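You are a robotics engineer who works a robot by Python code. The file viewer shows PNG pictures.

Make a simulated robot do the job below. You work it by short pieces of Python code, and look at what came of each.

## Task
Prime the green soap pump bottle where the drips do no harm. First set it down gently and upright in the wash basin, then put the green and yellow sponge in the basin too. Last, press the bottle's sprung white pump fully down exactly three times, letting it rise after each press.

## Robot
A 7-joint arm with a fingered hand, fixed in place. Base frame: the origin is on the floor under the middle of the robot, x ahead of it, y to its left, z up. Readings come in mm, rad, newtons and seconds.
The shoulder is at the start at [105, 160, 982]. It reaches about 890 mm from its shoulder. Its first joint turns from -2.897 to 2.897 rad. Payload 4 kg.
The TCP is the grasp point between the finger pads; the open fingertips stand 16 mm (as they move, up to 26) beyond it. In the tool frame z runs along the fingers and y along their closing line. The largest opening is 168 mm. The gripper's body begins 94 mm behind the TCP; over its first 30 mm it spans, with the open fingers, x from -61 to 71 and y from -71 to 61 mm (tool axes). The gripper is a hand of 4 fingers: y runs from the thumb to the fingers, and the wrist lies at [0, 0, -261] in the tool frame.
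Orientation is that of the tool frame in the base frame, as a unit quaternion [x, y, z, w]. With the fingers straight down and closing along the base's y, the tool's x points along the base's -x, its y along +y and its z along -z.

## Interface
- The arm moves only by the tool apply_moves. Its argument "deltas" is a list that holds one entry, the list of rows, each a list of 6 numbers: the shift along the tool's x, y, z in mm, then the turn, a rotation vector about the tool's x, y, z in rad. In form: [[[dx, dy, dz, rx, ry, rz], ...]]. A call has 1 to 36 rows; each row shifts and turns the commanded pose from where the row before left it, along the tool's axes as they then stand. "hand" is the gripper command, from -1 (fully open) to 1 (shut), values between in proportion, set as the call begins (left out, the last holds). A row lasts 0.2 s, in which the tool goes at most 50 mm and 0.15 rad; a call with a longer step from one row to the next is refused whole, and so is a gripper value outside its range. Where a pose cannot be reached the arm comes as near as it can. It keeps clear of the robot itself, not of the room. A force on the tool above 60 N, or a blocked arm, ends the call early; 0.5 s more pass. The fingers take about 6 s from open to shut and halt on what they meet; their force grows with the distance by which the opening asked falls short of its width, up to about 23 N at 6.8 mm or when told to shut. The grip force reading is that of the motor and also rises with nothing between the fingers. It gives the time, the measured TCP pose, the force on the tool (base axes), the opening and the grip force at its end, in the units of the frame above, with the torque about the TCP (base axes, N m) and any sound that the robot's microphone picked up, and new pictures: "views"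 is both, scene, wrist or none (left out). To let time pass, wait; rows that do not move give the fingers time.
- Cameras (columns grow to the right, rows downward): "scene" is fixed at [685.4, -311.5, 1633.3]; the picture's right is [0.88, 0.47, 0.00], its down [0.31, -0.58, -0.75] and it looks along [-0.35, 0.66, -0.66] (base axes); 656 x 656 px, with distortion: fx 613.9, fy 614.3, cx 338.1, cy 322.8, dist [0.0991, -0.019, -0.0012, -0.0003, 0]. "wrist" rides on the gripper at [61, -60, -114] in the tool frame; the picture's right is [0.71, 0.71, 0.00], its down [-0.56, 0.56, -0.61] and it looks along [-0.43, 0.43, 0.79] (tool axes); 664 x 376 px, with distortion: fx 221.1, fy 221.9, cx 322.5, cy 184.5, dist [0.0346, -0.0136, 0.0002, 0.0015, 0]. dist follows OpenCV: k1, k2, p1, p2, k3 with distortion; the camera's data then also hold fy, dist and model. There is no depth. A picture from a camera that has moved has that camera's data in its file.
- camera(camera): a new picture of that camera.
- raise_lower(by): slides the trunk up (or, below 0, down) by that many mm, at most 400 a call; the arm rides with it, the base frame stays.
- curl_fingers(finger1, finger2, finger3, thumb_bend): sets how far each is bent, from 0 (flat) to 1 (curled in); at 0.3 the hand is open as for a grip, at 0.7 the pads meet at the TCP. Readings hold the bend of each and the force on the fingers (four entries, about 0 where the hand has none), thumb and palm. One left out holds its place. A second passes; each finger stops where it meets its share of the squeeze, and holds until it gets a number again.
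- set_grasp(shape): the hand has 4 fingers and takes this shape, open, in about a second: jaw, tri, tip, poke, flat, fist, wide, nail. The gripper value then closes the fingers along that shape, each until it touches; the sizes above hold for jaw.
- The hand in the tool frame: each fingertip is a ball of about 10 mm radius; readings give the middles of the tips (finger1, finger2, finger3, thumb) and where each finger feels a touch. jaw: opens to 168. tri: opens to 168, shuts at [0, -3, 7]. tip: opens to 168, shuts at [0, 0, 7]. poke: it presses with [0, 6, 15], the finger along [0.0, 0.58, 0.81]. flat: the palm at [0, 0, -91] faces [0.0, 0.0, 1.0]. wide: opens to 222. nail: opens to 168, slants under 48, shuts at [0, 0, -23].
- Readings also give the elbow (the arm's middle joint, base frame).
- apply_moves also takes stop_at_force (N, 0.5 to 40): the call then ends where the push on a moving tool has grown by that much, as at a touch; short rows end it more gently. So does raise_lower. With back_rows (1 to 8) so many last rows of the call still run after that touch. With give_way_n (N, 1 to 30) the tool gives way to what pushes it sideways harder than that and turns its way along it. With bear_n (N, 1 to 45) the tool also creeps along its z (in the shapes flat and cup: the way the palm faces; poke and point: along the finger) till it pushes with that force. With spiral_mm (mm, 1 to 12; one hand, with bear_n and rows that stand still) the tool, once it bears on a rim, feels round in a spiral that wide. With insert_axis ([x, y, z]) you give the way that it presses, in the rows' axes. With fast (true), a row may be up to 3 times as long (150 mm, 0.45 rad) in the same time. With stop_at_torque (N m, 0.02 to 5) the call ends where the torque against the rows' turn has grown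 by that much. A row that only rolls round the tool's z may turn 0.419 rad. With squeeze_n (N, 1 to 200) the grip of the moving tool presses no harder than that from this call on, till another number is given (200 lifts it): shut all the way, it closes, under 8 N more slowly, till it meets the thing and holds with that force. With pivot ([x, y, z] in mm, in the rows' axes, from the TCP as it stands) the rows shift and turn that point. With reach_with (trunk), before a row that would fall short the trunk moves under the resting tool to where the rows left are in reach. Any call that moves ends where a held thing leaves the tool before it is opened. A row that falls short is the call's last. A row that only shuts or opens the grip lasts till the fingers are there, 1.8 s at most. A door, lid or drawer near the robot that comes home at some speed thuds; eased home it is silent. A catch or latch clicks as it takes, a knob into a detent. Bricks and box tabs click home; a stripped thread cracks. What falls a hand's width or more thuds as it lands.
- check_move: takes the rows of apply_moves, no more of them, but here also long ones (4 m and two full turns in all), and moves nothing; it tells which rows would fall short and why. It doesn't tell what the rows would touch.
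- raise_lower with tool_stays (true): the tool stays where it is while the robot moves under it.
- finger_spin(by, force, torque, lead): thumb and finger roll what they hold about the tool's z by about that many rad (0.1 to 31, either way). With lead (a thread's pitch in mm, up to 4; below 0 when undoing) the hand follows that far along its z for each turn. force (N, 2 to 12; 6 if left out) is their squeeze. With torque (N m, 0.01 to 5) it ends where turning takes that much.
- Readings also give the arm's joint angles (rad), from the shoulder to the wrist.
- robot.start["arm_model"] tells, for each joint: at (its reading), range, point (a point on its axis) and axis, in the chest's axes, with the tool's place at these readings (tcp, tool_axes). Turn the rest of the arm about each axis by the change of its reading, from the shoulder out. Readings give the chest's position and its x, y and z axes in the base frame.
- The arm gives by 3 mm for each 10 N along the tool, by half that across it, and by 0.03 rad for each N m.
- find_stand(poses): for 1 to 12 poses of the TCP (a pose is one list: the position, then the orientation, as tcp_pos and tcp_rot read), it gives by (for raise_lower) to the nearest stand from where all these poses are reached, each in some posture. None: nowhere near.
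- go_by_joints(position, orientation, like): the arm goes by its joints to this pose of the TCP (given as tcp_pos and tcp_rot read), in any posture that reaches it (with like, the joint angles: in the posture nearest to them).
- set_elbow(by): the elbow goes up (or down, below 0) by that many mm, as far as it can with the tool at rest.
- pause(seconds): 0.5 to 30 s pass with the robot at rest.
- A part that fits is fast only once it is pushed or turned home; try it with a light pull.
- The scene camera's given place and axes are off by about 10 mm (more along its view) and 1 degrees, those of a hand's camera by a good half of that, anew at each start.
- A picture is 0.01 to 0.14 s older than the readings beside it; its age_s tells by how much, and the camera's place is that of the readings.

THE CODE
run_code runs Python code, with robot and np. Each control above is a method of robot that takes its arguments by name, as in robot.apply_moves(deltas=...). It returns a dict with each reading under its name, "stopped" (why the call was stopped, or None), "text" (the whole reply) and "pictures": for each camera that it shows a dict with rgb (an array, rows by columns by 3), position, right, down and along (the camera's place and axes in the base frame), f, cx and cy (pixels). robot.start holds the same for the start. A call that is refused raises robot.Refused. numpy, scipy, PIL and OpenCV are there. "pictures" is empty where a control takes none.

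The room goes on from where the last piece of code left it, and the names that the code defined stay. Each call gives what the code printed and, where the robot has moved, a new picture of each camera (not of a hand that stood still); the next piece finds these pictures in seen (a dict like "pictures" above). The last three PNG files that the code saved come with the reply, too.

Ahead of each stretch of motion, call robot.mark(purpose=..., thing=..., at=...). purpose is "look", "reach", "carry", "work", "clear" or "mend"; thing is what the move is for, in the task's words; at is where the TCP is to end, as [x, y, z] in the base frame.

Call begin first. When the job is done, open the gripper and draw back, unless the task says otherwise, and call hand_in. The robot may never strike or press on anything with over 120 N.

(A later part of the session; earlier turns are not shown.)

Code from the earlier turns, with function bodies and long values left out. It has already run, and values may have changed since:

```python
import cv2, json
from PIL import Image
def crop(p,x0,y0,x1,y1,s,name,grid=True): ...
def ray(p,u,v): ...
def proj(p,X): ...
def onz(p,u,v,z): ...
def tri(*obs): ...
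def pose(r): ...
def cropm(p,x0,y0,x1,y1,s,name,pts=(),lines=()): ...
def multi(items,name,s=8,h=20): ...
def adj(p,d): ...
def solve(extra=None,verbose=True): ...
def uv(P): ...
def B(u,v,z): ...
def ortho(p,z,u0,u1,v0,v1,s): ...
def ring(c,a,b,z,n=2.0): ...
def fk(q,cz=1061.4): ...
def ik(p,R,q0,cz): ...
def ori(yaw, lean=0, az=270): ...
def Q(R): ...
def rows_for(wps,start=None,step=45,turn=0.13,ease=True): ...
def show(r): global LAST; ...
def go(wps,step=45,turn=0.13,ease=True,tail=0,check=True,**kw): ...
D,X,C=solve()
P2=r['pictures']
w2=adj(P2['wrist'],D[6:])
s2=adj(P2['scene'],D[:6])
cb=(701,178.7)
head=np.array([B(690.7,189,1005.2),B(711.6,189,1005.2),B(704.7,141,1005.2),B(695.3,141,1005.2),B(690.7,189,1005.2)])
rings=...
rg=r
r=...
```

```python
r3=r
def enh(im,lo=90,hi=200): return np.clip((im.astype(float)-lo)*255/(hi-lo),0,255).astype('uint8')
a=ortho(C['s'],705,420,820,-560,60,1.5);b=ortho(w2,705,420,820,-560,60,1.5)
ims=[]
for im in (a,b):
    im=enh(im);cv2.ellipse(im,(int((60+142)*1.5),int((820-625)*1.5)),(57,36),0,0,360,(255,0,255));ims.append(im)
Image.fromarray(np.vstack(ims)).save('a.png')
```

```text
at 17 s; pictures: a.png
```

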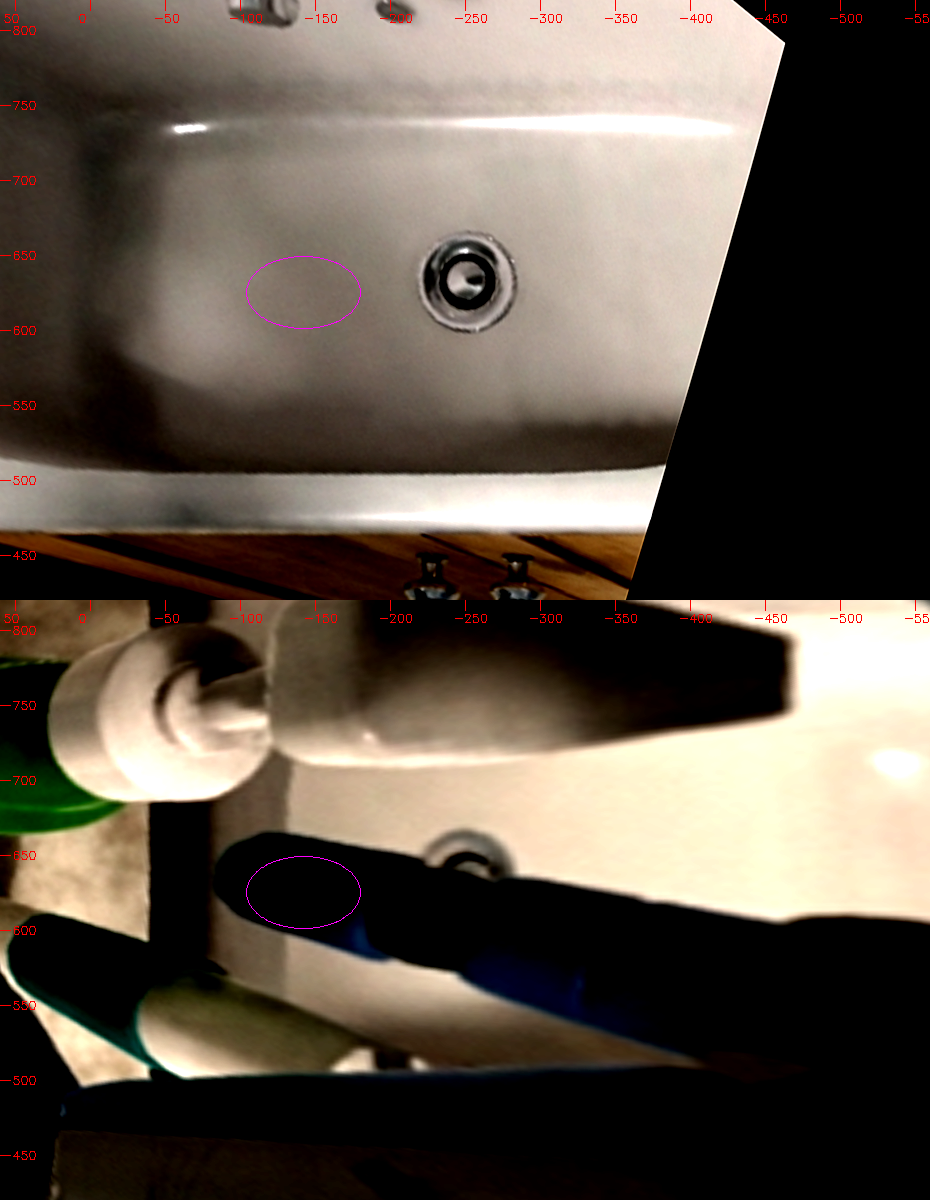

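```python
r=go([(B(626,-142,812),ori(-80,0))],step=25)
if r and not r['stopped']:
    r=robot.apply_moves(deltas=[[[0,0,1.2,0,0,0]]*32],stop_at_force=2.0,views='both');show(r)
```

```text
6 rows; every row is in reach
time_s: 20.9
tcp_pos: [543.4, 343.7, 812.9]
tcp_rot: [0.644, 0.765, 0.003, -0.003]
contact_force: [0.7, 0.1, -3.1]
moment: [-0.01, -0.02, 0.03]
width: 56.9
finger_force: 12.2
shape: jaw
bend: [0.54, 0.57, 0.56, 0.58]
finger forces: [9.7, 11.6, 11.2, 0.0, 8.7, 0.0]
fingertips: [[42.9, 0.0, 6.7], [0.5, 36.6, 5.7], [-39.6, 0.1, 6.2], [1.1, -32.8, 6.3]]
touch: [[37.4, -3.5, 6.0], [-1.4, 30.5, 6.1], [-32.8, 3.6, 6.1], [1.8, -26.1, 6.1]]
joint angles: [0.372, -1.257, 1.124, 0.96, -0.01, 1.051, 0.721]
elbow: [374.6, 132.6, 1182.2]
joints allow a turn about the tool's z of: [2.269, -3.665]
trunk travel left (down, up): [-586.0, 4.0]
chest position: [-0.6, -0.0, 1100.9]
chest axes: [[1.0, 0.0, -0.0002], [0.0, 1.0, -0.0003], [0.0002, 0.0003, 1.0]]
time_s: 26.9
tcp_pos: [543.3, 346.0, 782.2]
tcp_rot: [0.644, 0.765, 0.003, -0.003]
contact_force: [0.1, -0.2, -2.3]
moment: [-0.01, 0.03, -0.01]
width: 56.2
finger_force: 12.5
shape: jaw
bend: [0.54, 0.57, 0.56, 0.58]
finger forces: [9.1, 11.8, 11.4, 0.0, 7.9, 0.0]
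fingertips: [[42.9, 0.0, 6.7], [0.5, 36.6, 5.7], [-39.6, 0.1, 6.2], [1.1, -32.8, 6.3]]
touch: [[37.1, -3.4, 6.0], [-1.6, 31.9, 5.7], [-33.4, 3.4, 5.8], [1.8, -25.8, 6.3]]
joint angles: [0.374, -1.26, 1.203, 0.918, -0.01, 1.014, 0.723]
elbow: [376.6, 139.2, 1161.9]
joints allow a turn about the tool's z of: [2.269, -3.665]
trunk travel left (down, up): [-585.0, 5.0]
chest position: [-0.6, -0.1, 1100.4]
chest axes: [[1.0, 0.0, -0.0002], [0.0, 1.0, -0.0002], [0.0002, 0.0002, 1.0]]
stopped in row 28: the force on the tool changed by as much as was asked; the commanded pose now lies on the row's line, as far along as the tool got
at 27 s; pictures: scene, wrist
```

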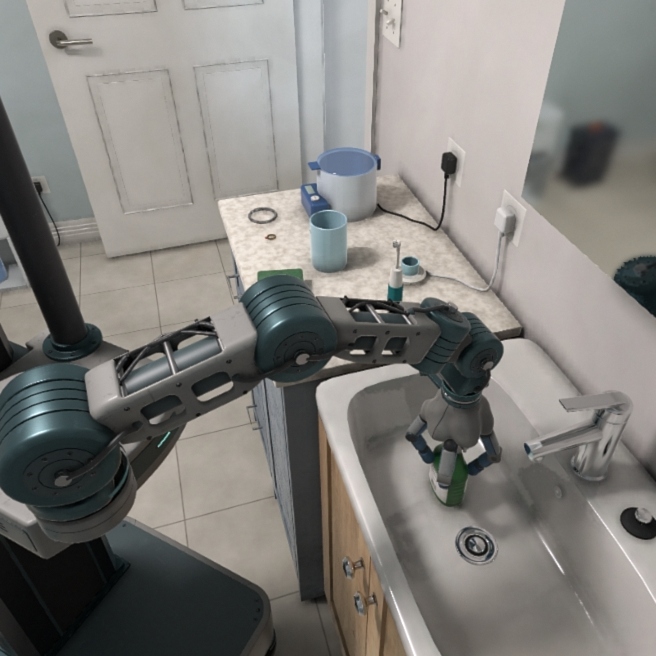

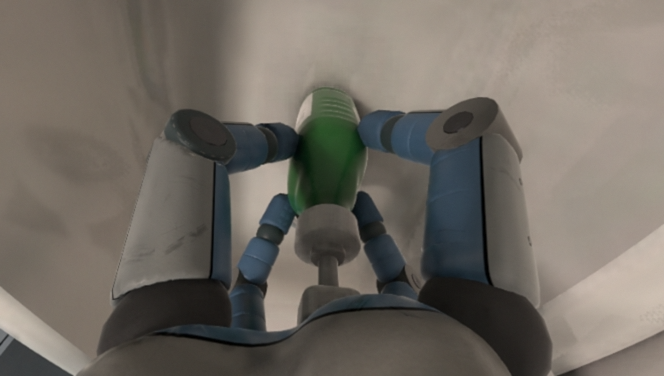

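```python
r=robot.apply_moves(deltas=[[[0,0,0.6,0,0,0]]*2+[[0]*6]*3]);show(r)
```

```text
time_s: 28.5
tcp_pos: [543.2, 345.8, 782.0]
tcp_rot: [0.644, 0.765, 0.005, -0.002]
contact_force: [1.1, -0.4, 0.5]
mean force: [0.71, -0.3, -0.14]
moment: [0.04, 0.06, -0.01]
width: 56.2
finger_force: 12.1
shape: jaw
bend: [0.54, 0.57, 0.56, 0.58]
finger forces: [9.3, 11.8, 11.4, 0.0, 7.9, 0.0]
fingertips: [[42.9, 0.0, 6.7], [0.5, 36.6, 5.7], [-39.6, 0.1, 6.2], [1.1, -32.8, 6.3]]
touch: [[37.3, -3.0, 5.4], [-2.0, 30.4, 6.2], [-32.7, 2.7, 6.7], [2.5, -25.8, 5.8]]
joint angles: [0.375, -1.26, 1.203, 0.92, -0.01, 1.011, 0.723]
elbow: [376.6, 139.2, 1161.9]
joints allow a turn about the tool's z of: [2.269, -3.665]
trunk travel left (down, up): [-585.0, 5.0]
chest position: [-0.7, -0.2, 1100.4]
chest axes: [[1.0, 0.0, -0.0001], [0.0, 1.0, -0.0001], [0.0001, 0.0001, 1.0]]
at 28 s; pictures: scene, wrist
```

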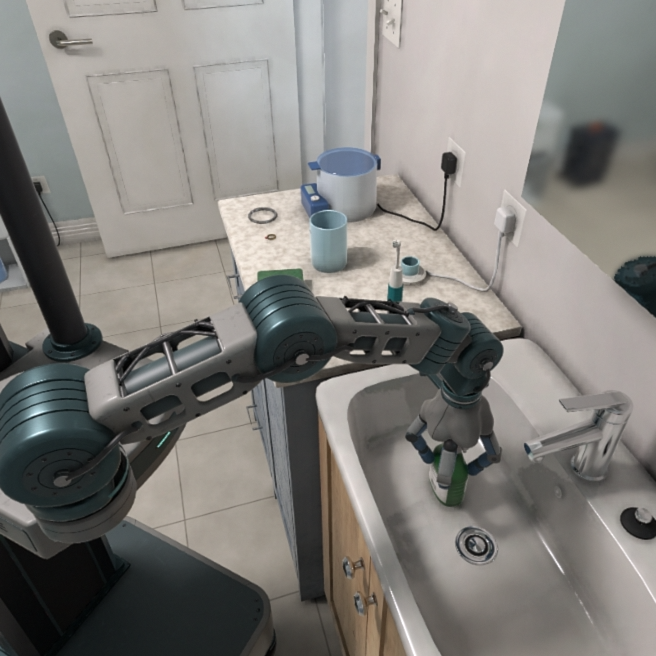

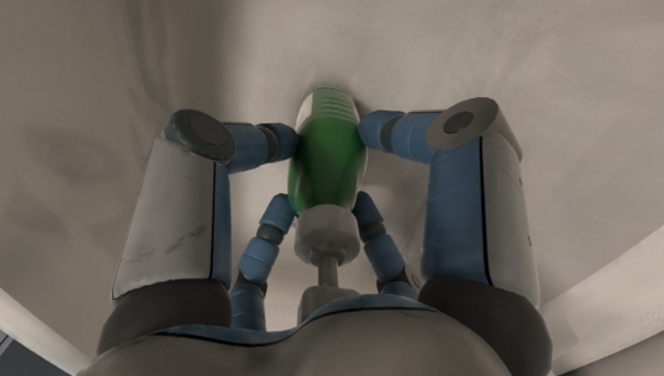

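```python
rp=r
robot.mark(purpose='clear',thing='green soap pump bottle',at=[543,346,915])
r=robot.apply_moves(deltas=[[[0]*6]*6],hand=-0.45,views='both');show(r)
```

```text
time_s: 30.8
tcp_pos: [543.0, 345.2, 781.4]
tcp_rot: [0.643, 0.766, 0.003, -0.001]
contact_force: [0.0, -0.4, -0.5]
mean force: [0.14, -0.14, 0.38]
moment: [0.02, 0.02, 0.03]
width: 120.9
finger_force: 0.0
shape: jaw
bend: [0.41, 0.41, 0.41, 0.42]
finger forces: [0.1, 0.1, 0.0, 0.0, 0.0, 0.1]
fingertips: [[70.6, 0.1, 7.3], [0.4, 70.0, 7.1], [-70.0, -0.6, 6.4], [0.4, -70.2, 6.7]]
joint angles: [0.372, -1.258, 1.204, 0.918, -0.009, 1.011, 0.721]
elbow: [376.6, 139.2, 1161.9]
joints allow a turn about the tool's z of: [2.269, -3.665]
trunk travel left (down, up): [-585.0, 5.0]
chest position: [-0.7, -0.2, 1100.4]
chest axes: [[1.0, 0.0, -0.0001], [0.0, 1.0, -0.0001], [0.0001, 0.0001, 1.0]]
at 31 s; pictures: scene, wrist
```

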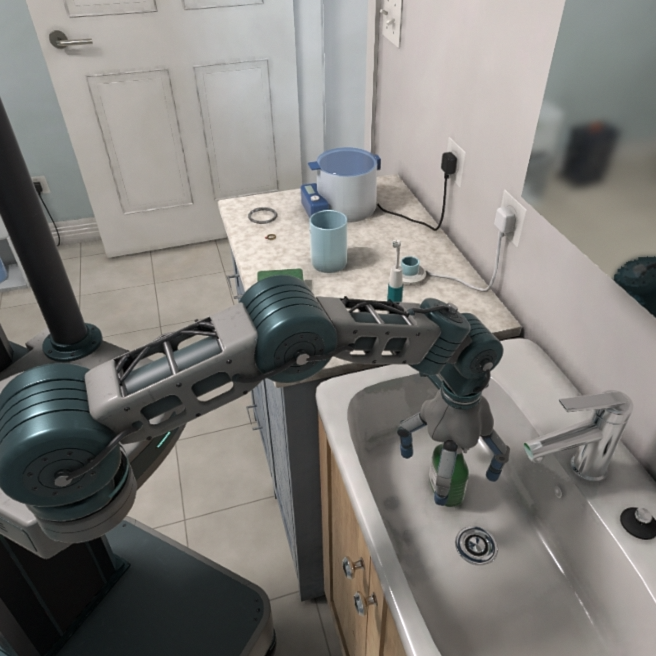

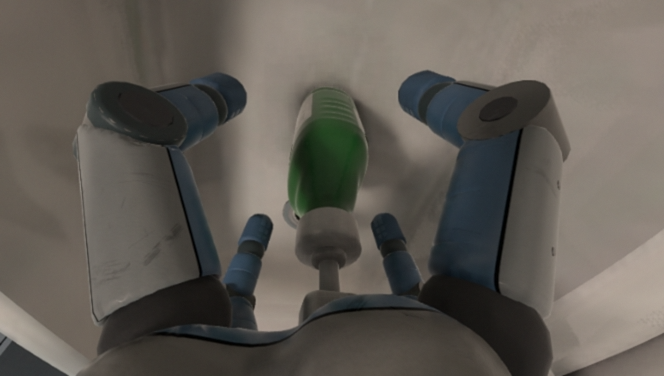

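```python
r4=go([([543,346,905],ori(-80))],step=40,views='both')
if r4 and not r4['stopped']:
    robot.mark(purpose='reach',thing='green and yellow sponge',at=[92.8,547,861])
    r=go([(B(560,-70,950),ori(-76)),(B(475,90,965),ori(-67)),(B(454,275,950),ori(-57)),([92.8,547,910],ori(-55.2))],views='both')
```

```text
6 rows; every row is in reach
time_s: 32.4
tcp_pos: [542.9, 345.1, 905.7]
tcp_rot: [0.644, 0.765, 0.0, 0.0]
contact_force: [0.6, 0.6, -0.5]
moment: [0.01, 0.0, -0.03]
width: 120.9
finger_force: 0.1
shape: jaw
bend: [0.41, 0.41, 0.41, 0.42]
finger forces: [0.0, 0.0, 0.0, 0.1, 0.0, 0.1]
fingertips: [[70.6, 0.1, 7.3], [0.4, 70.0, 7.1], [-70.0, -0.6, 6.4], [0.4, -70.2, 6.7]]
joint angles: [0.363, -1.253, 0.972, 0.911, 0.0, 1.258, 0.719]
elbow: [364.0, 125.8, 1220.4]
joints allow a turn about the tool's z of: [2.269, -3.665]
trunk travel left (down, up): [-585.0, 5.0]
chest position: [-0.7, -0.2, 1100.9]
chest axes: [[1.0, 0.0, 0.0], [0.0, 1.0, -0.0001], [0.0, 0.0001, 1.0]]
15 rows; every row is in reach
time_s: 35.9
tcp_pos: [92.4, 546.4, 909.3]
tcp_rot: [0.463, 0.887, -0.002, 0.0]
contact_force: [-0.4, 0.4, 0.2]
moment: [-0.01, 0.03, 0.01]
width: 120.9
finger_force: 0.1
shape: jaw
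bend: [0.41, 0.41, 0.41, 0.42]
finger forces: [0.1, 0.0, 0.0, 0.0, 0.1, 0.0]
fingertips: [[70.6, 0.1, 7.3], [0.4, 70.0, 7.1], [-70.0, -0.6, 6.4], [0.4, -70.2, 6.7]]
joint angles: [-0.223, -1.593, 1.012, 0.82, -0.007, 1.311, 1.215]
elbow: [162.2, 271.5, 1210.7]
joints allow a turn about the tool's z of: [1.745, -4.189]
trunk travel left (down, up): [-585.0, 5.0]
chest position: [-0.8, -0.0, 1100.3]
chest axes: [[1.0, 0.0, 0.0], [0.0, 1.0, -0.0003], [0.0, 0.0003, 1.0]]
at 36 s; pictures: scene, wrist
```

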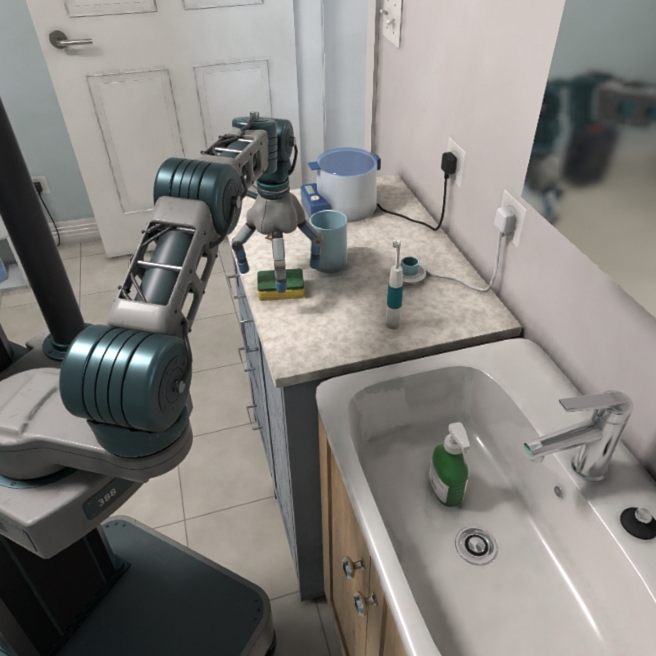

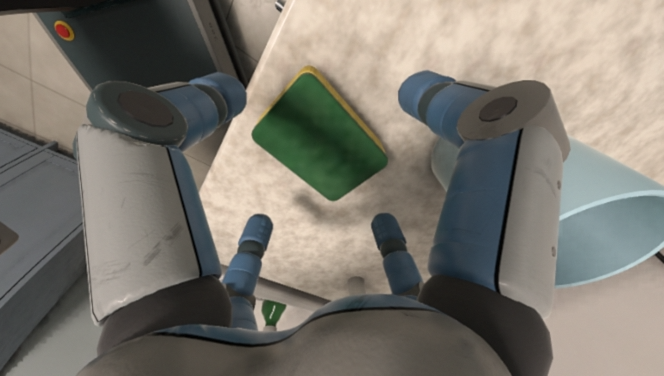

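```python
r5=r;w5=adj(r['pictures']['wrist'],D[6:])
sp=np.array([X[k] for k in ['sp1','sp2','sp3','sp4','sp1']])
cropm(w5,220,40,420,230,5,'a.png',[],[proj(w5,sp)])
for z in (867,870):
    c=np.array([onz(w5,*q,z) for q in [(249,134.5),(308,68.5),(390.5,160.5),(333,203)]]);print(c,c.mean(0))
w4=adj(r4['pictures']['wrist'],D[6:]);crop(w4,260,40,400,220,5,'b.png')
crop(r['pictures']['scene'],410,410,510,520,9,'c.png')
```

```text
[[ 72.  495.1 867. ]
 [ 36.2 548.8 867. ]
 [114.6 601.  867. ]
 [153.  547.5 867. ]] [ 93.9 548.1 867. ]
[[ 70.8 496.4 870. ]
 [ 35.7 549.1 870. ]
 [112.6 600.3 870. ]
 [150.2 547.7 870. ]] [ 92.3 548.4 870. ]
at 36 s; pictures: a.png, b.png, c.png
```

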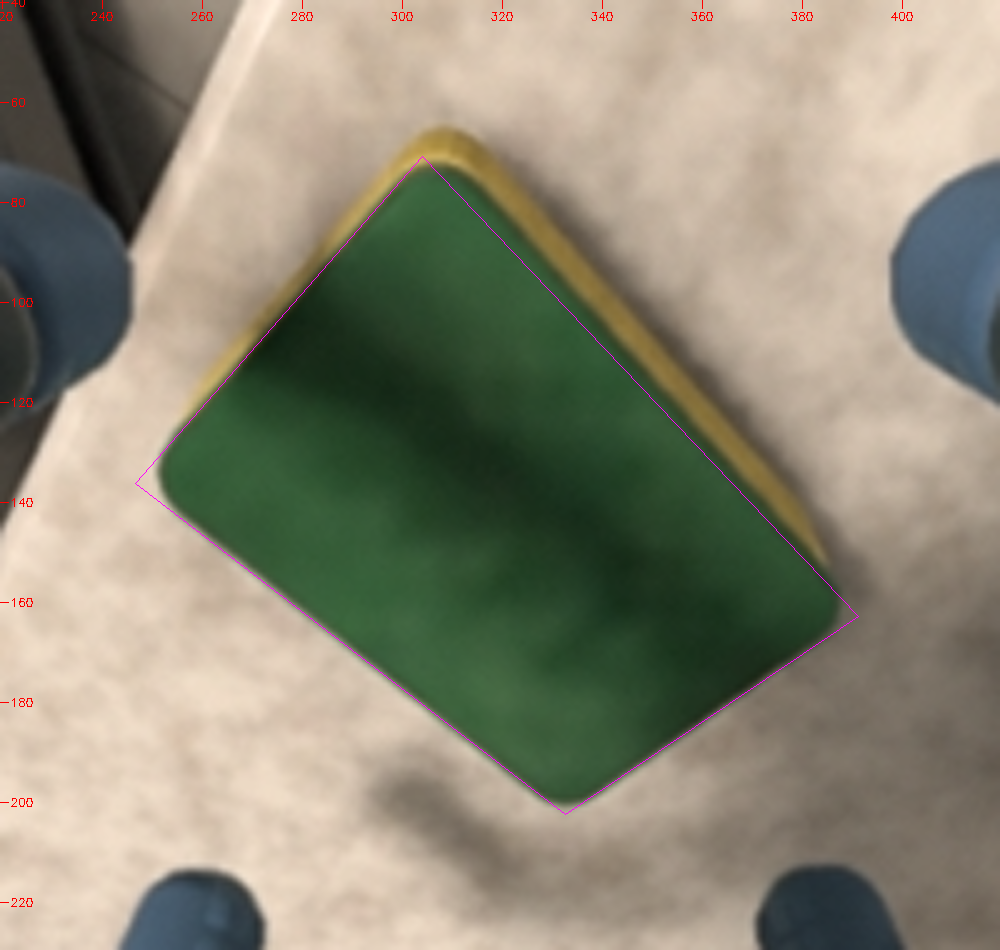

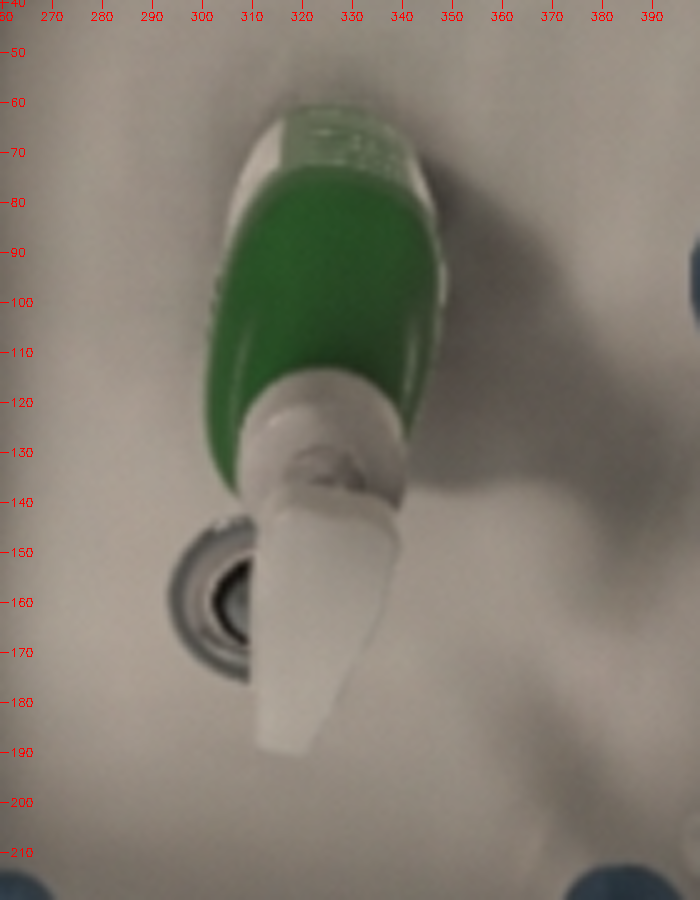

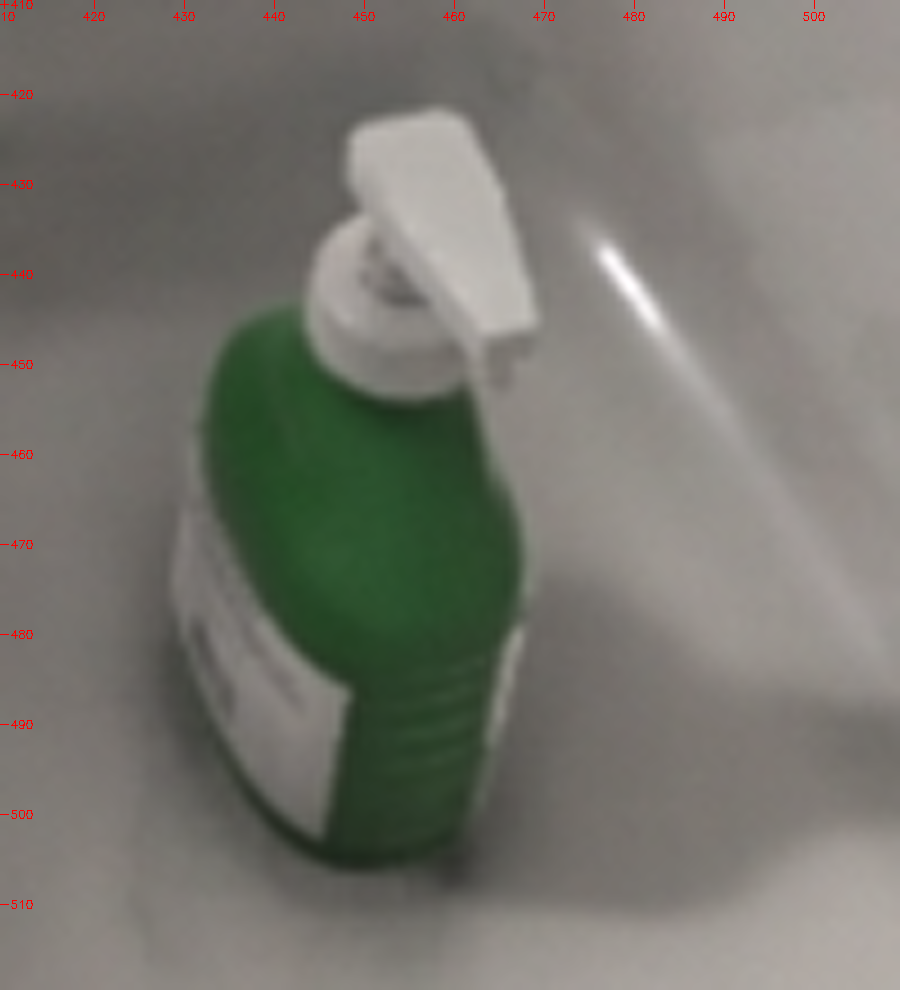

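```python
r=go([([92.3,548,861.5],ori(-55.6))],step=20,check=False)
r=robot.apply_moves(deltas=[[[0]*6]*6],hand=1,squeeze_n=8,views='both');show(r)
```

```text
time_s: 37.3
tcp_pos: [93.6, 548.1, 862.1]
tcp_rot: [0.467, 0.884, 0.003, -0.001]
contact_force: [1.1, -0.1, -0.4]
moment: [-0.02, 0.01, -0.02]
width: 120.9
finger_force: 0.1
shape: jaw
bend: [0.41, 0.41, 0.41, 0.42]
finger forces: [0.0, 0.0, 0.0, 0.0, 0.0, 0.0]
fingertips: [[70.6, 0.1, 7.3], [0.4, 70.0, 7.1], [-70.0, -0.6, 6.4], [0.4, -70.2, 6.7]]
joint angles: [-0.208, -1.614, 1.084, 0.852, 0.012, 1.199, 1.21]
elbow: [160.9, 273.5, 1192.0]
joints allow a turn about the tool's z of: [1.745, -4.189]
trunk travel left (down, up): [-585.0, 5.0]
chest position: [-0.8, -0.1, 1100.3]
chest axes: [[1.0, 0.0, 0.0], [0.0, 1.0, -0.0002], [0.0, 0.0002, 1.0]]
time_s: 42.5
tcp_pos: [93.3, 547.9, 861.8]
tcp_rot: [0.467, 0.884, 0.003, -0.001]
contact_force: [0.1, -0.7, -0.6]
mean force: [0.02, -0.02, 0.02]
moment: [-0.02, 0.0, 0.0]
width: 56.7
finger_force: 7.7
shape: jaw
bend: [0.62, 0.53, 0.63, 0.55]
finger forces: [0.0, 0.0, 0.0, 0.0, 0.0, 0.0]
fingertips: [[27.2, -0.2, 6.1], [0.2, 44.8, 5.9], [-24.6, 0.6, 6.7], [0.0, -40.0, 5.4]]
joint angles: [-0.206, -1.614, 1.084, 0.853, 0.012, 1.199, 1.21]
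elbow: [160.9, 273.5, 1192.0]
joints allow a turn about the tool's z of: [1.745, -4.189]
trunk travel left (down, up): [-585.0, 5.0]
chest position: [-0.8, -0.1, 1100.3]
chest axes: [[1.0, 0.0, 0.0], [0.0, 1.0, -0.0002], [0.0, 0.0002, 1.0]]
at 42 s; pictures: scene, wrist
```

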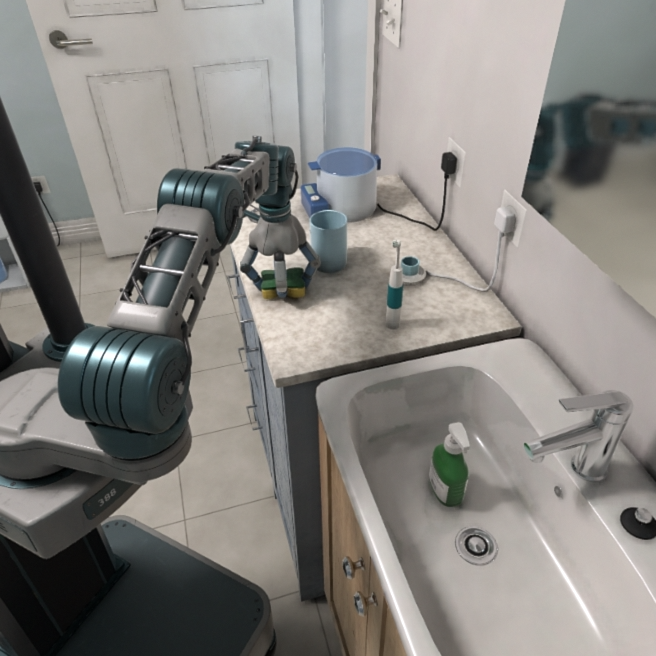

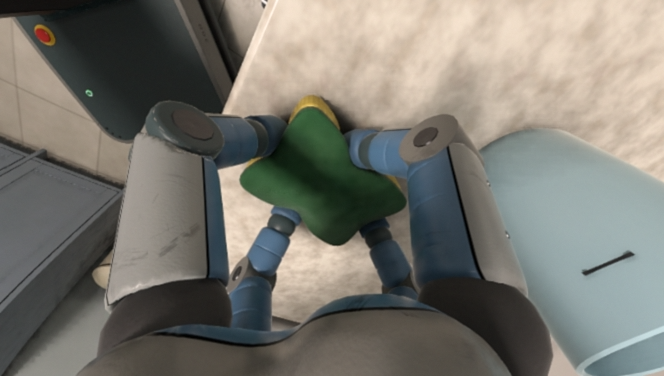

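```python
robot.mark(purpose='carry',thing='green and yellow sponge',at=B(612,-362,725).tolist())
r=go([([94,547,905],ori(-55.6)),(B(456,265,945),ori(-55)),(B(480,60,955),ori(-52)),(B(525,-200,950),ori(-48)),(B(580,-345,905),ori(-45)),(B(610,-362,820),ori(-45)),(B(612,-362,745),ori(-45))],step=42,views='both')
```

```text
24 rows; every row is in reach
time_s: 48.0
tcp_pos: [689.9, 179.5, 745.7]
tcp_rot: [0.382, 0.924, -0.002, 0.001]
contact_force: [0.5, 0.0, 0.2]
moment: [-0.03, -0.02, -0.02]
width: 53.4
finger_force: 7.7
shape: jaw
bend: [0.63, 0.54, 0.63, 0.56]
finger forces: [0.1, 0.0, 0.1, 0.0, 0.0, 0.0]
fingertips: [[25.5, 0.5, 6.3], [0.3, 42.7, 6.2], [-23.9, 0.1, 6.3], [-0.6, -37.8, 5.3]]
joint angles: [0.346, -0.808, 1.368, 0.728, 0.005, 1.049, -0.326]
elbow: [454.8, 63.7, 1119.3]
joints allow a turn about the tool's z of: [3.316, -2.618]
trunk travel left (down, up): [-585.0, 5.0]
chest position: [-0.7, -0.2, 1100.6]
chest axes: [[1.0, 0.0, -0.0001], [0.0, 1.0, -0.0001], [0.0001, 0.0001, 1.0]]
at 48 s; pictures: scene, wrist
```

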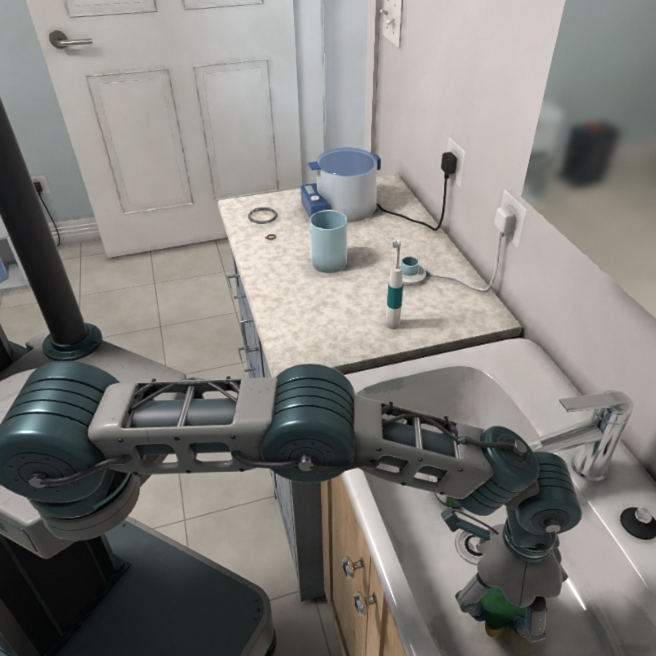

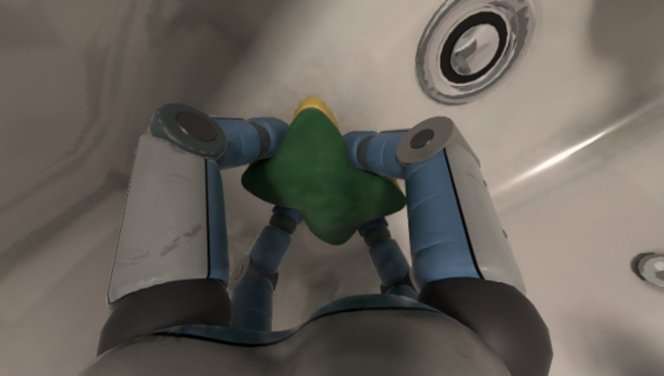

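```python
r=go([(B(613,-361,724),ori(-45))],step=4,check=False,stop_at_force=2.5)
robot.mark(purpose='clear',thing='green and yellow sponge',at=B(612,-361,790).tolist())
r=robot.apply_moves(deltas=[[[0]*6]*6],hand=-0.33,views='both');show(r)
```

```text
time_s: 50.0
tcp_pos: [688.4, 178.1, 723.9]
tcp_rot: [0.382, 0.924, -0.002, 0.001]
contact_force: [-0.1, -0.5, 0.4]
moment: [-0.04, -0.01, -0.01]
width: 53.4
finger_force: 8.3
shape: jaw
bend: [0.63, 0.54, 0.63, 0.56]
finger forces: [0.0, 0.0, 0.0, 0.0, 0.1, 0.0]
fingertips: [[25.5, 0.5, 6.3], [0.3, 42.7, 6.2], [-23.9, 0.1, 6.3], [-0.6, -37.8, 5.3]]
joint angles: [0.33, -0.789, 1.412, 0.723, 0.005, 1.011, -0.33]
elbow: [454.2, 61.1, 1105.8]
joints allow a turn about the tool's z of: [3.316, -2.618]
trunk travel left (down, up): [-585.0, 5.0]
chest position: [-0.7, -0.2, 1100.6]
chest axes: [[1.0, 0.0, -0.0001], [0.0, 1.0, -0.0001], [0.0001, 0.0001, 1.0]]
time_s: 51.9
tcp_pos: [688.3, 178.1, 724.0]
tcp_rot: [0.382, 0.924, -0.002, 0.001]
contact_force: [-0.6, 0.1, 0.4]
mean force: [0.04, 0.05, -0.13]
moment: [-0.02, 0.0, -0.01]
width: 110.4
finger_force: 0.1
shape: jaw
bend: [0.43, 0.43, 0.43, 0.44]
finger forces: [0.0, 0.1, 0.0, 0.0, 0.0, 0.0]
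fingertips: [[66.2, -0.8, 7.0], [-0.3, 66.6, 6.7], [-66.1, 0.0, 6.4], [-0.7, -64.7, 6.4]]
joint angles: [0.33, -0.789, 1.412, 0.723, 0.005, 1.011, -0.33]
elbow: [454.2, 61.1, 1105.8]
joints allow a turn about the tool's z of: [3.316, -2.618]
trunk travel left (down, up): [-585.0, 5.0]
chest position: [-0.7, -0.2, 1100.6]
chest axes: [[1.0, 0.0, -0.0001], [0.0, 1.0, -0.0001], [0.0001, 0.0001, 1.0]]
at 52 s; pictures: scene, wrist
```

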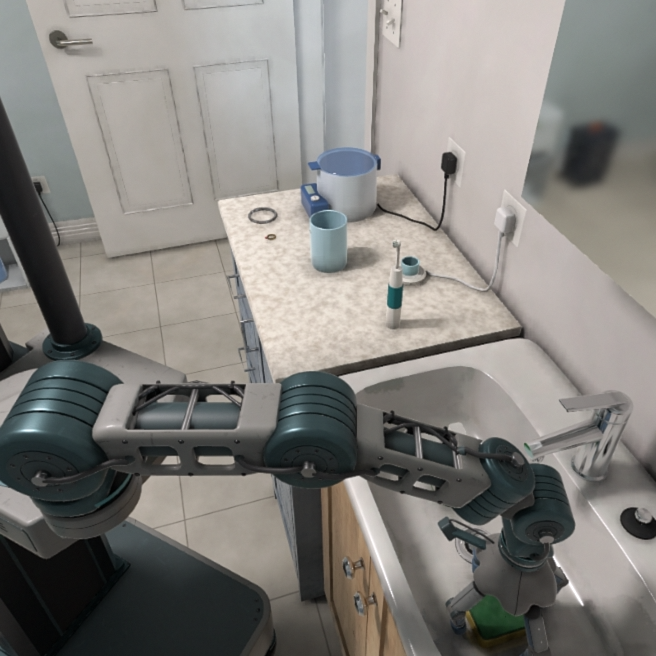

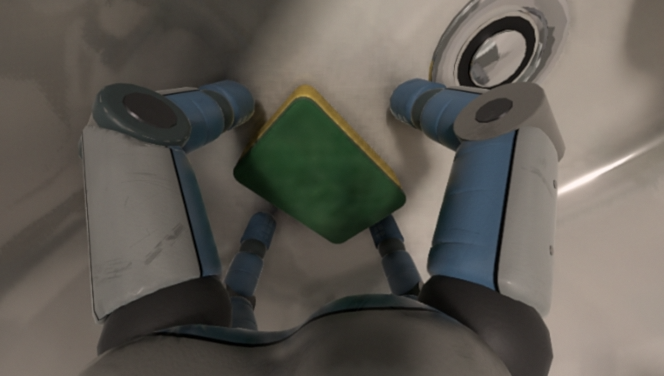

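```python
s5=adj(r5['pictures']['scene'],D[:6])
for n,a,b in [('noz',(466.3,445.9),(316,190.3)),('back',(454.7,422.7),(326,143.3))]:
    Xx,e=tri((s5,*a),(w4,*b));print(n,Xx,uv(Xx),e,uv(onz(w4,*b,866.5)))
pg,Rg=pose(rg);pp_,Rp=pose(rp)
mv=lambda P:(np.array(P)-pg)@Rg@Rp.T+pp_
print('carried axis top',uv(mv(B(701,178.7,1005.2))),uv(mv(head)))
cropm(w4,260,40,400,220,5,'a.png',[],[proj(w4,mv(x)) for x in rings[:4]])
cropm(s5,410,410,510,520,9,'b.png',[],[proj(s5,mv(x)) for x in rings[:4]])
r=go([(B(610,-361,780),ori(-45))],step=35,check=False)
```

```text
noz [572.1 317.8 867.7] [ 629.2 -179.8  867.7] [0.5543985717682083, 0.5543985717681305] [ 629.9 -181.1  866.5]
back [540.4 351.6 868.2] [ 630.8 -133.5  868.2] [0.6280065517032491, 0.6280065517032274] [ 630.4 -134.1  866.5]
carried axis top [ 629.8 -140.8  866.8] [[ 619.5 -130.5  866.8]
 [ 640.4 -130.6  866.9]
 [ 633.4 -178.6  866.7]
 [ 624.  -178.5  866.7]
 [ 619.5 -130.5  866.8]]
time_s: 53.5
tcp_pos: [685.8, 174.3, 779.8]
tcp_rot: [0.382, 0.924, 0.002, -0.001]
contact_force: [0.0, 0.4, 0.4]
moment: [0.06, -0.03, -0.01]
width: 110.4
finger_force: 0.0
shape: jaw
bend: [0.43, 0.43, 0.43, 0.44]
finger forces: [0.1, 0.0, 0.0, 0.0, 0.0, 0.0]
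fingertips: [[66.2, -0.8, 7.0], [-0.3, 66.6, 6.7], [-66.1, 0.0, 6.4], [-0.7, -64.7, 6.4]]
joint angles: [0.415, -0.885, 1.283, 0.77, -0.01, 1.087, -0.307]
elbow: [443.2, 48.2, 1142.9]
joints allow a turn about the tool's z of: [3.316, -2.618]
trunk travel left (down, up): [-585.0, 5.0]
chest position: [-0.7, -0.2, 1100.7]
chest axes: [[1.0, 0.0, -0.0001], [0.0, 1.0, -0.0001], [0.0001, 0.0001, 1.0]]
at 54 s; pictures: scene, wrist, a.png, b.png
```

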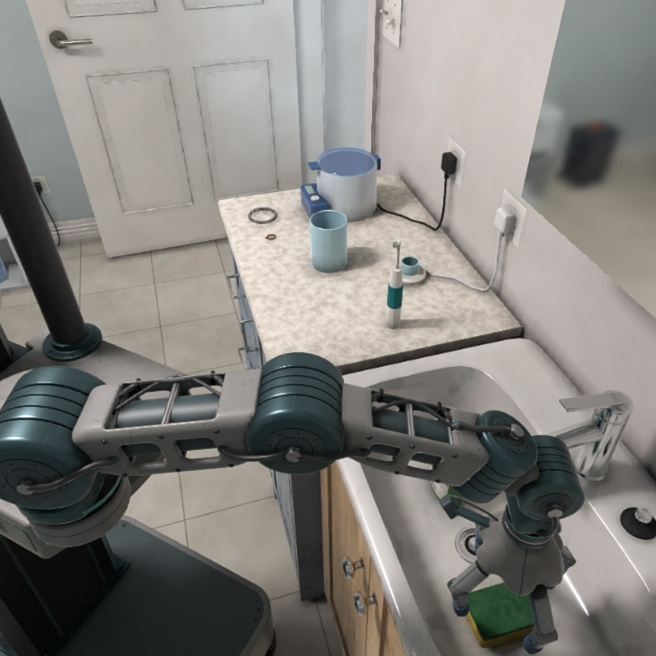

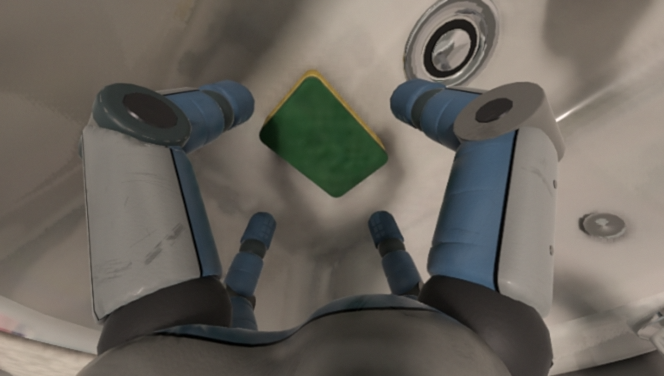

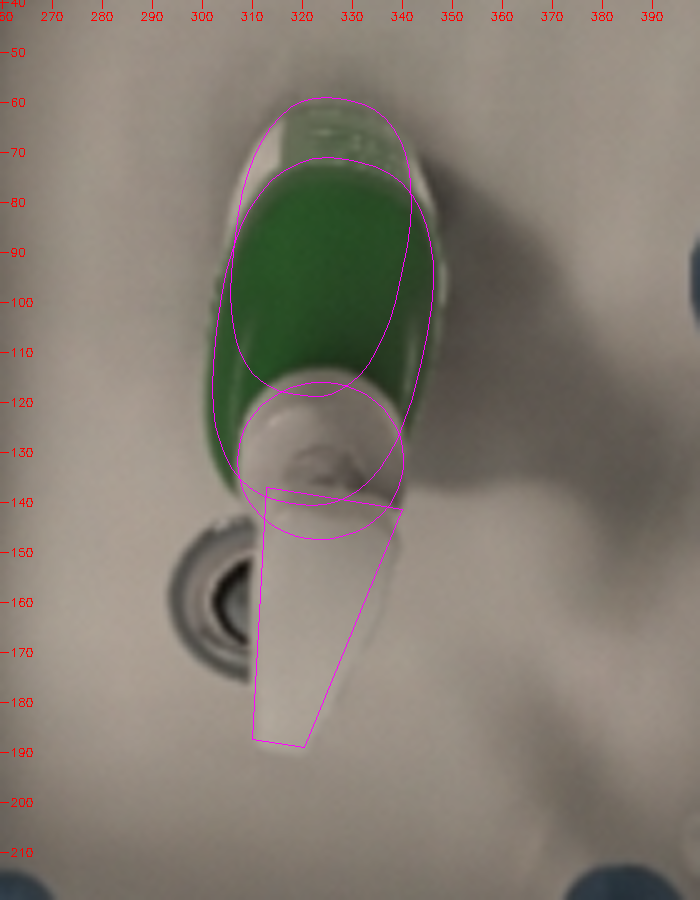

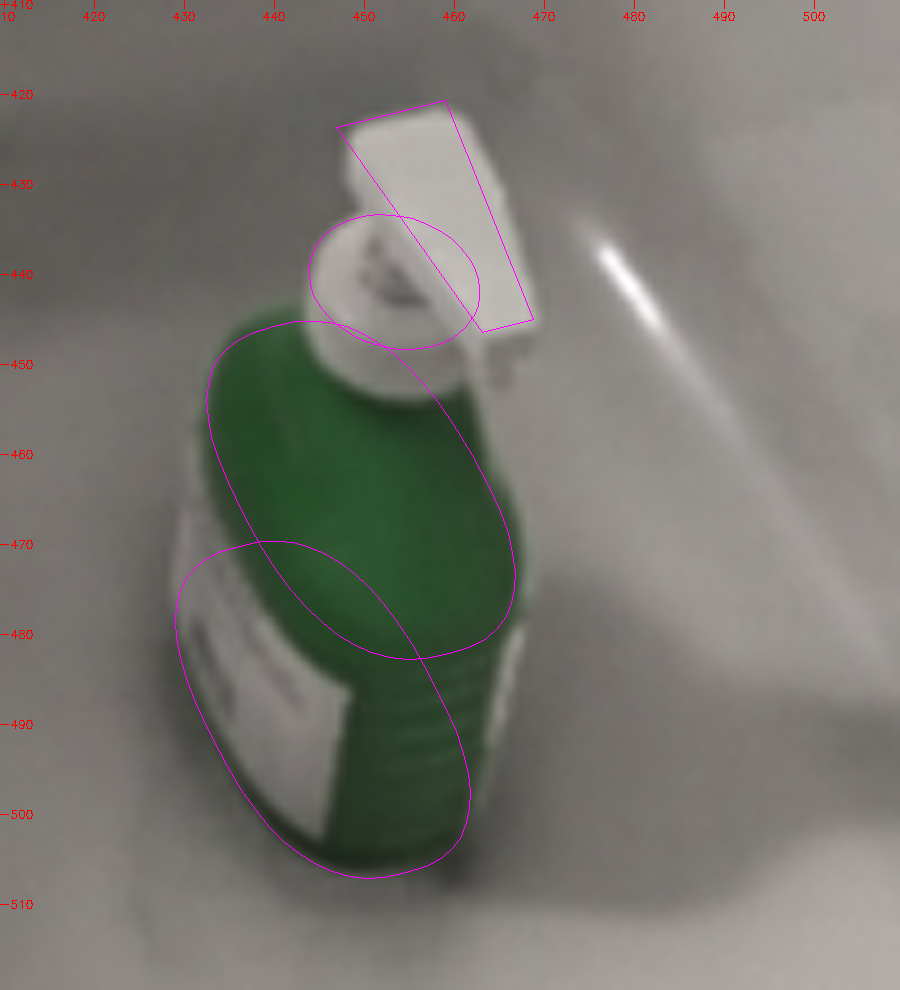

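```python
robot.mark(purpose='reach',thing="the bottle's white pump",at=B(630.2,-144,897).tolist())
r=go([(B(580,-338,875),ori(-35)),(B(558,-250,922),ori(-20)),(B(600,-163,922),ori(-5)),(B(630.2,-144,897),ori(0))],step=25,hand=1,squeeze_n=200,views='both')
r6=r
w6=adj(r['pictures']['wrist'],D[6:]);s6=adj(r['pictures']['scene'],D[:6])
cropm(w6,240,80,410,240,6,'a.png',[],[proj(w6,mv(x)) for x in rings[2:4]]);crop(s6,400,370,520,520,7,'b.png')
```

```text
17 rows; every row is in reach
time_s: 57.4
tcp_pos: [548.8, 346.0, 897.4]
tcp_rot: [0.0, 1.0, -0.001, 0.001]
contact_force: [-0.6, 0.0, 0.9]
moment: [-0.02, 0.02, 0.02]
width: 15.7
finger_force: 0.1
shape: jaw
bend: [0.68, 0.68, 0.6, 0.67]
finger forces: [0.0, 0.0, 0.0, 0.0, 0.1, 0.1]
fingertips: [[14.5, -0.3, 7.3], [0.2, 13.9, 7.0], [-30.0, 0.4, 6.0], [-0.4, -15.7, 6.0]]
joint angles: [0.347, -1.229, 0.99, 0.906, 0.007, 1.244, -0.693]
elbow: [369.2, 127.8, 1216.0]
joints allow a turn about the tool's z of: [3.665, -2.269]
trunk travel left (down, up): [-585.0, 5.0]
chest position: [1.1, 0.3, 1102.7]
chest axes: [[1.0, 0.0, -0.0001], [0.0, 1.0, -0.0002], [0.0001, 0.0002, 1.0]]
at 57 s; pictures: scene, wrist, a.png, b.png
```

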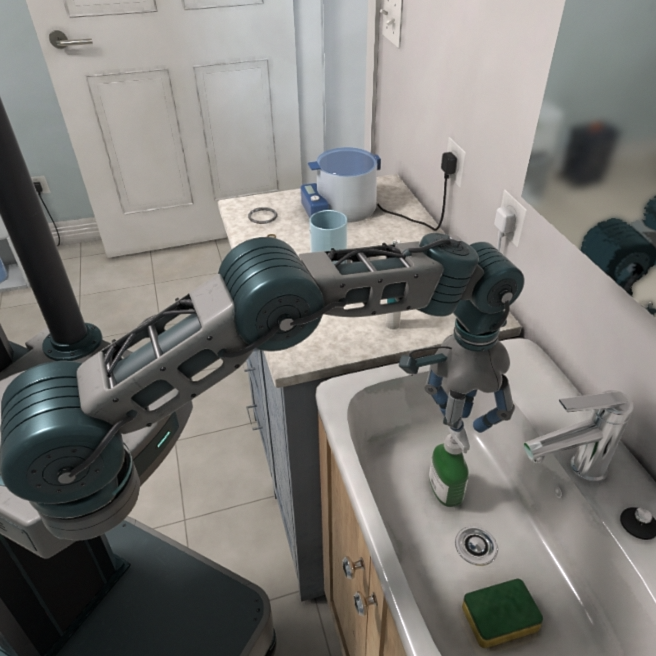

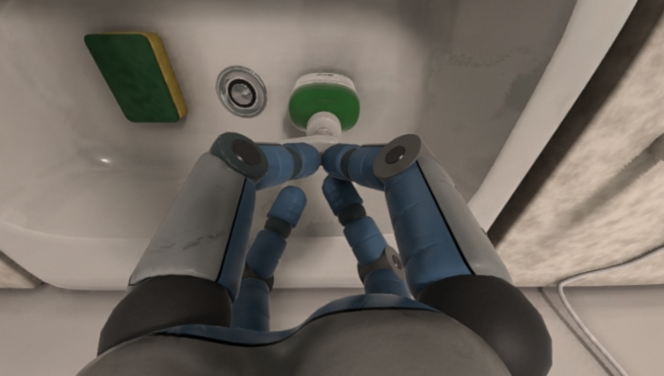

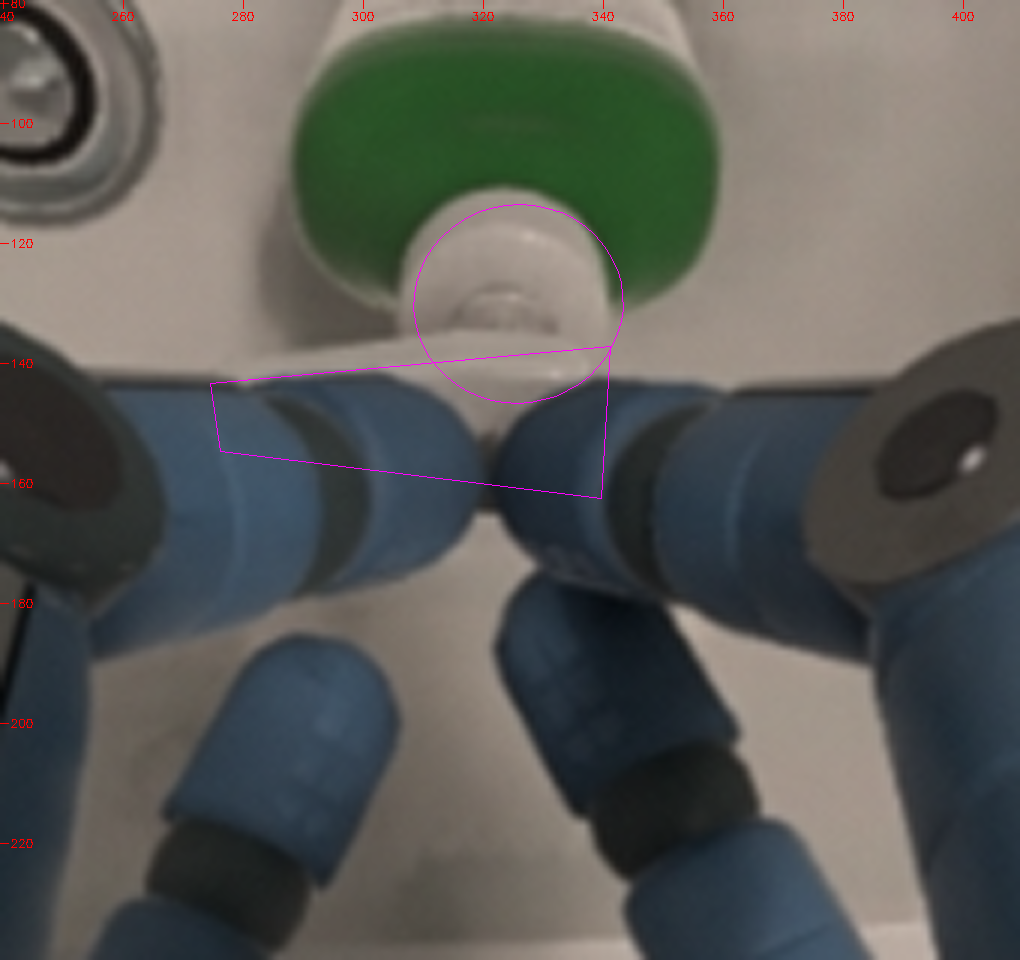

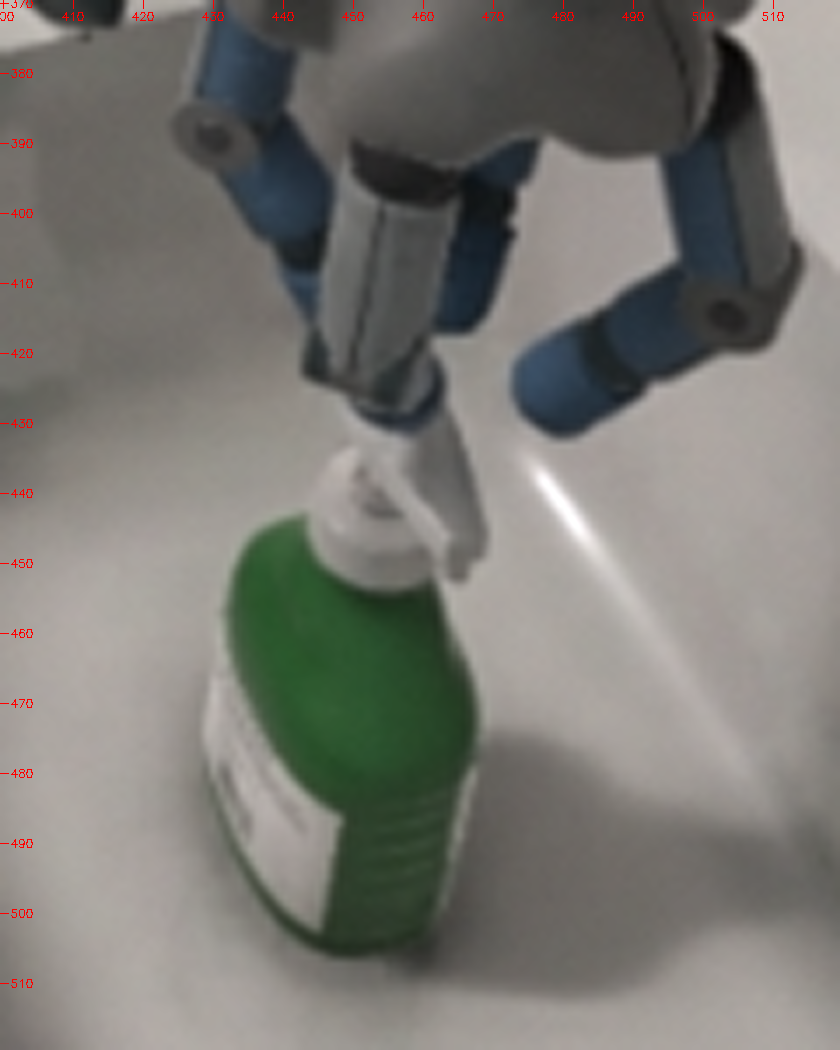

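```python
show(robot.pause(seconds=0.5))
```

```text
time_s: 58.5
tcp_pos: [548.6, 345.9, 897.7]
tcp_rot: [0.0, 1.0, 0.0, 0.001]
contact_force: [0.5, 0.1, -0.1]
mean force: [-0.35, 0.12, 0.16]
moment: [-0.03, 0.01, -0.02]
width: 0.0
finger_force: 0.0
shape: jaw
bend: [0.68, 0.69, 0.63, 0.7]
finger forces: [0.0, 0.0, 0.0, 0.0, 0.0, 0.1]
fingertips: [[12.7, 0.3, 10.5], [-0.2, 10.1, 9.5], [-24.6, -1.0, 6.8], [-0.4, -9.7, 8.8]]
joint angles: [0.349, -1.23, 0.99, 0.908, 0.007, 1.244, -0.693]
elbow: [369.2, 127.8, 1216.0]
trunk travel left (down, up): [-585.0, 5.0]
chest position: [1.1, 0.2, 1102.7]
chest axes: [[1.0, 0.0, -0.0001], [0.0, 1.0, -0.0001], [0.0001, 0.0001, 1.0]]
at 58 s; pictures: scene, wrist
```

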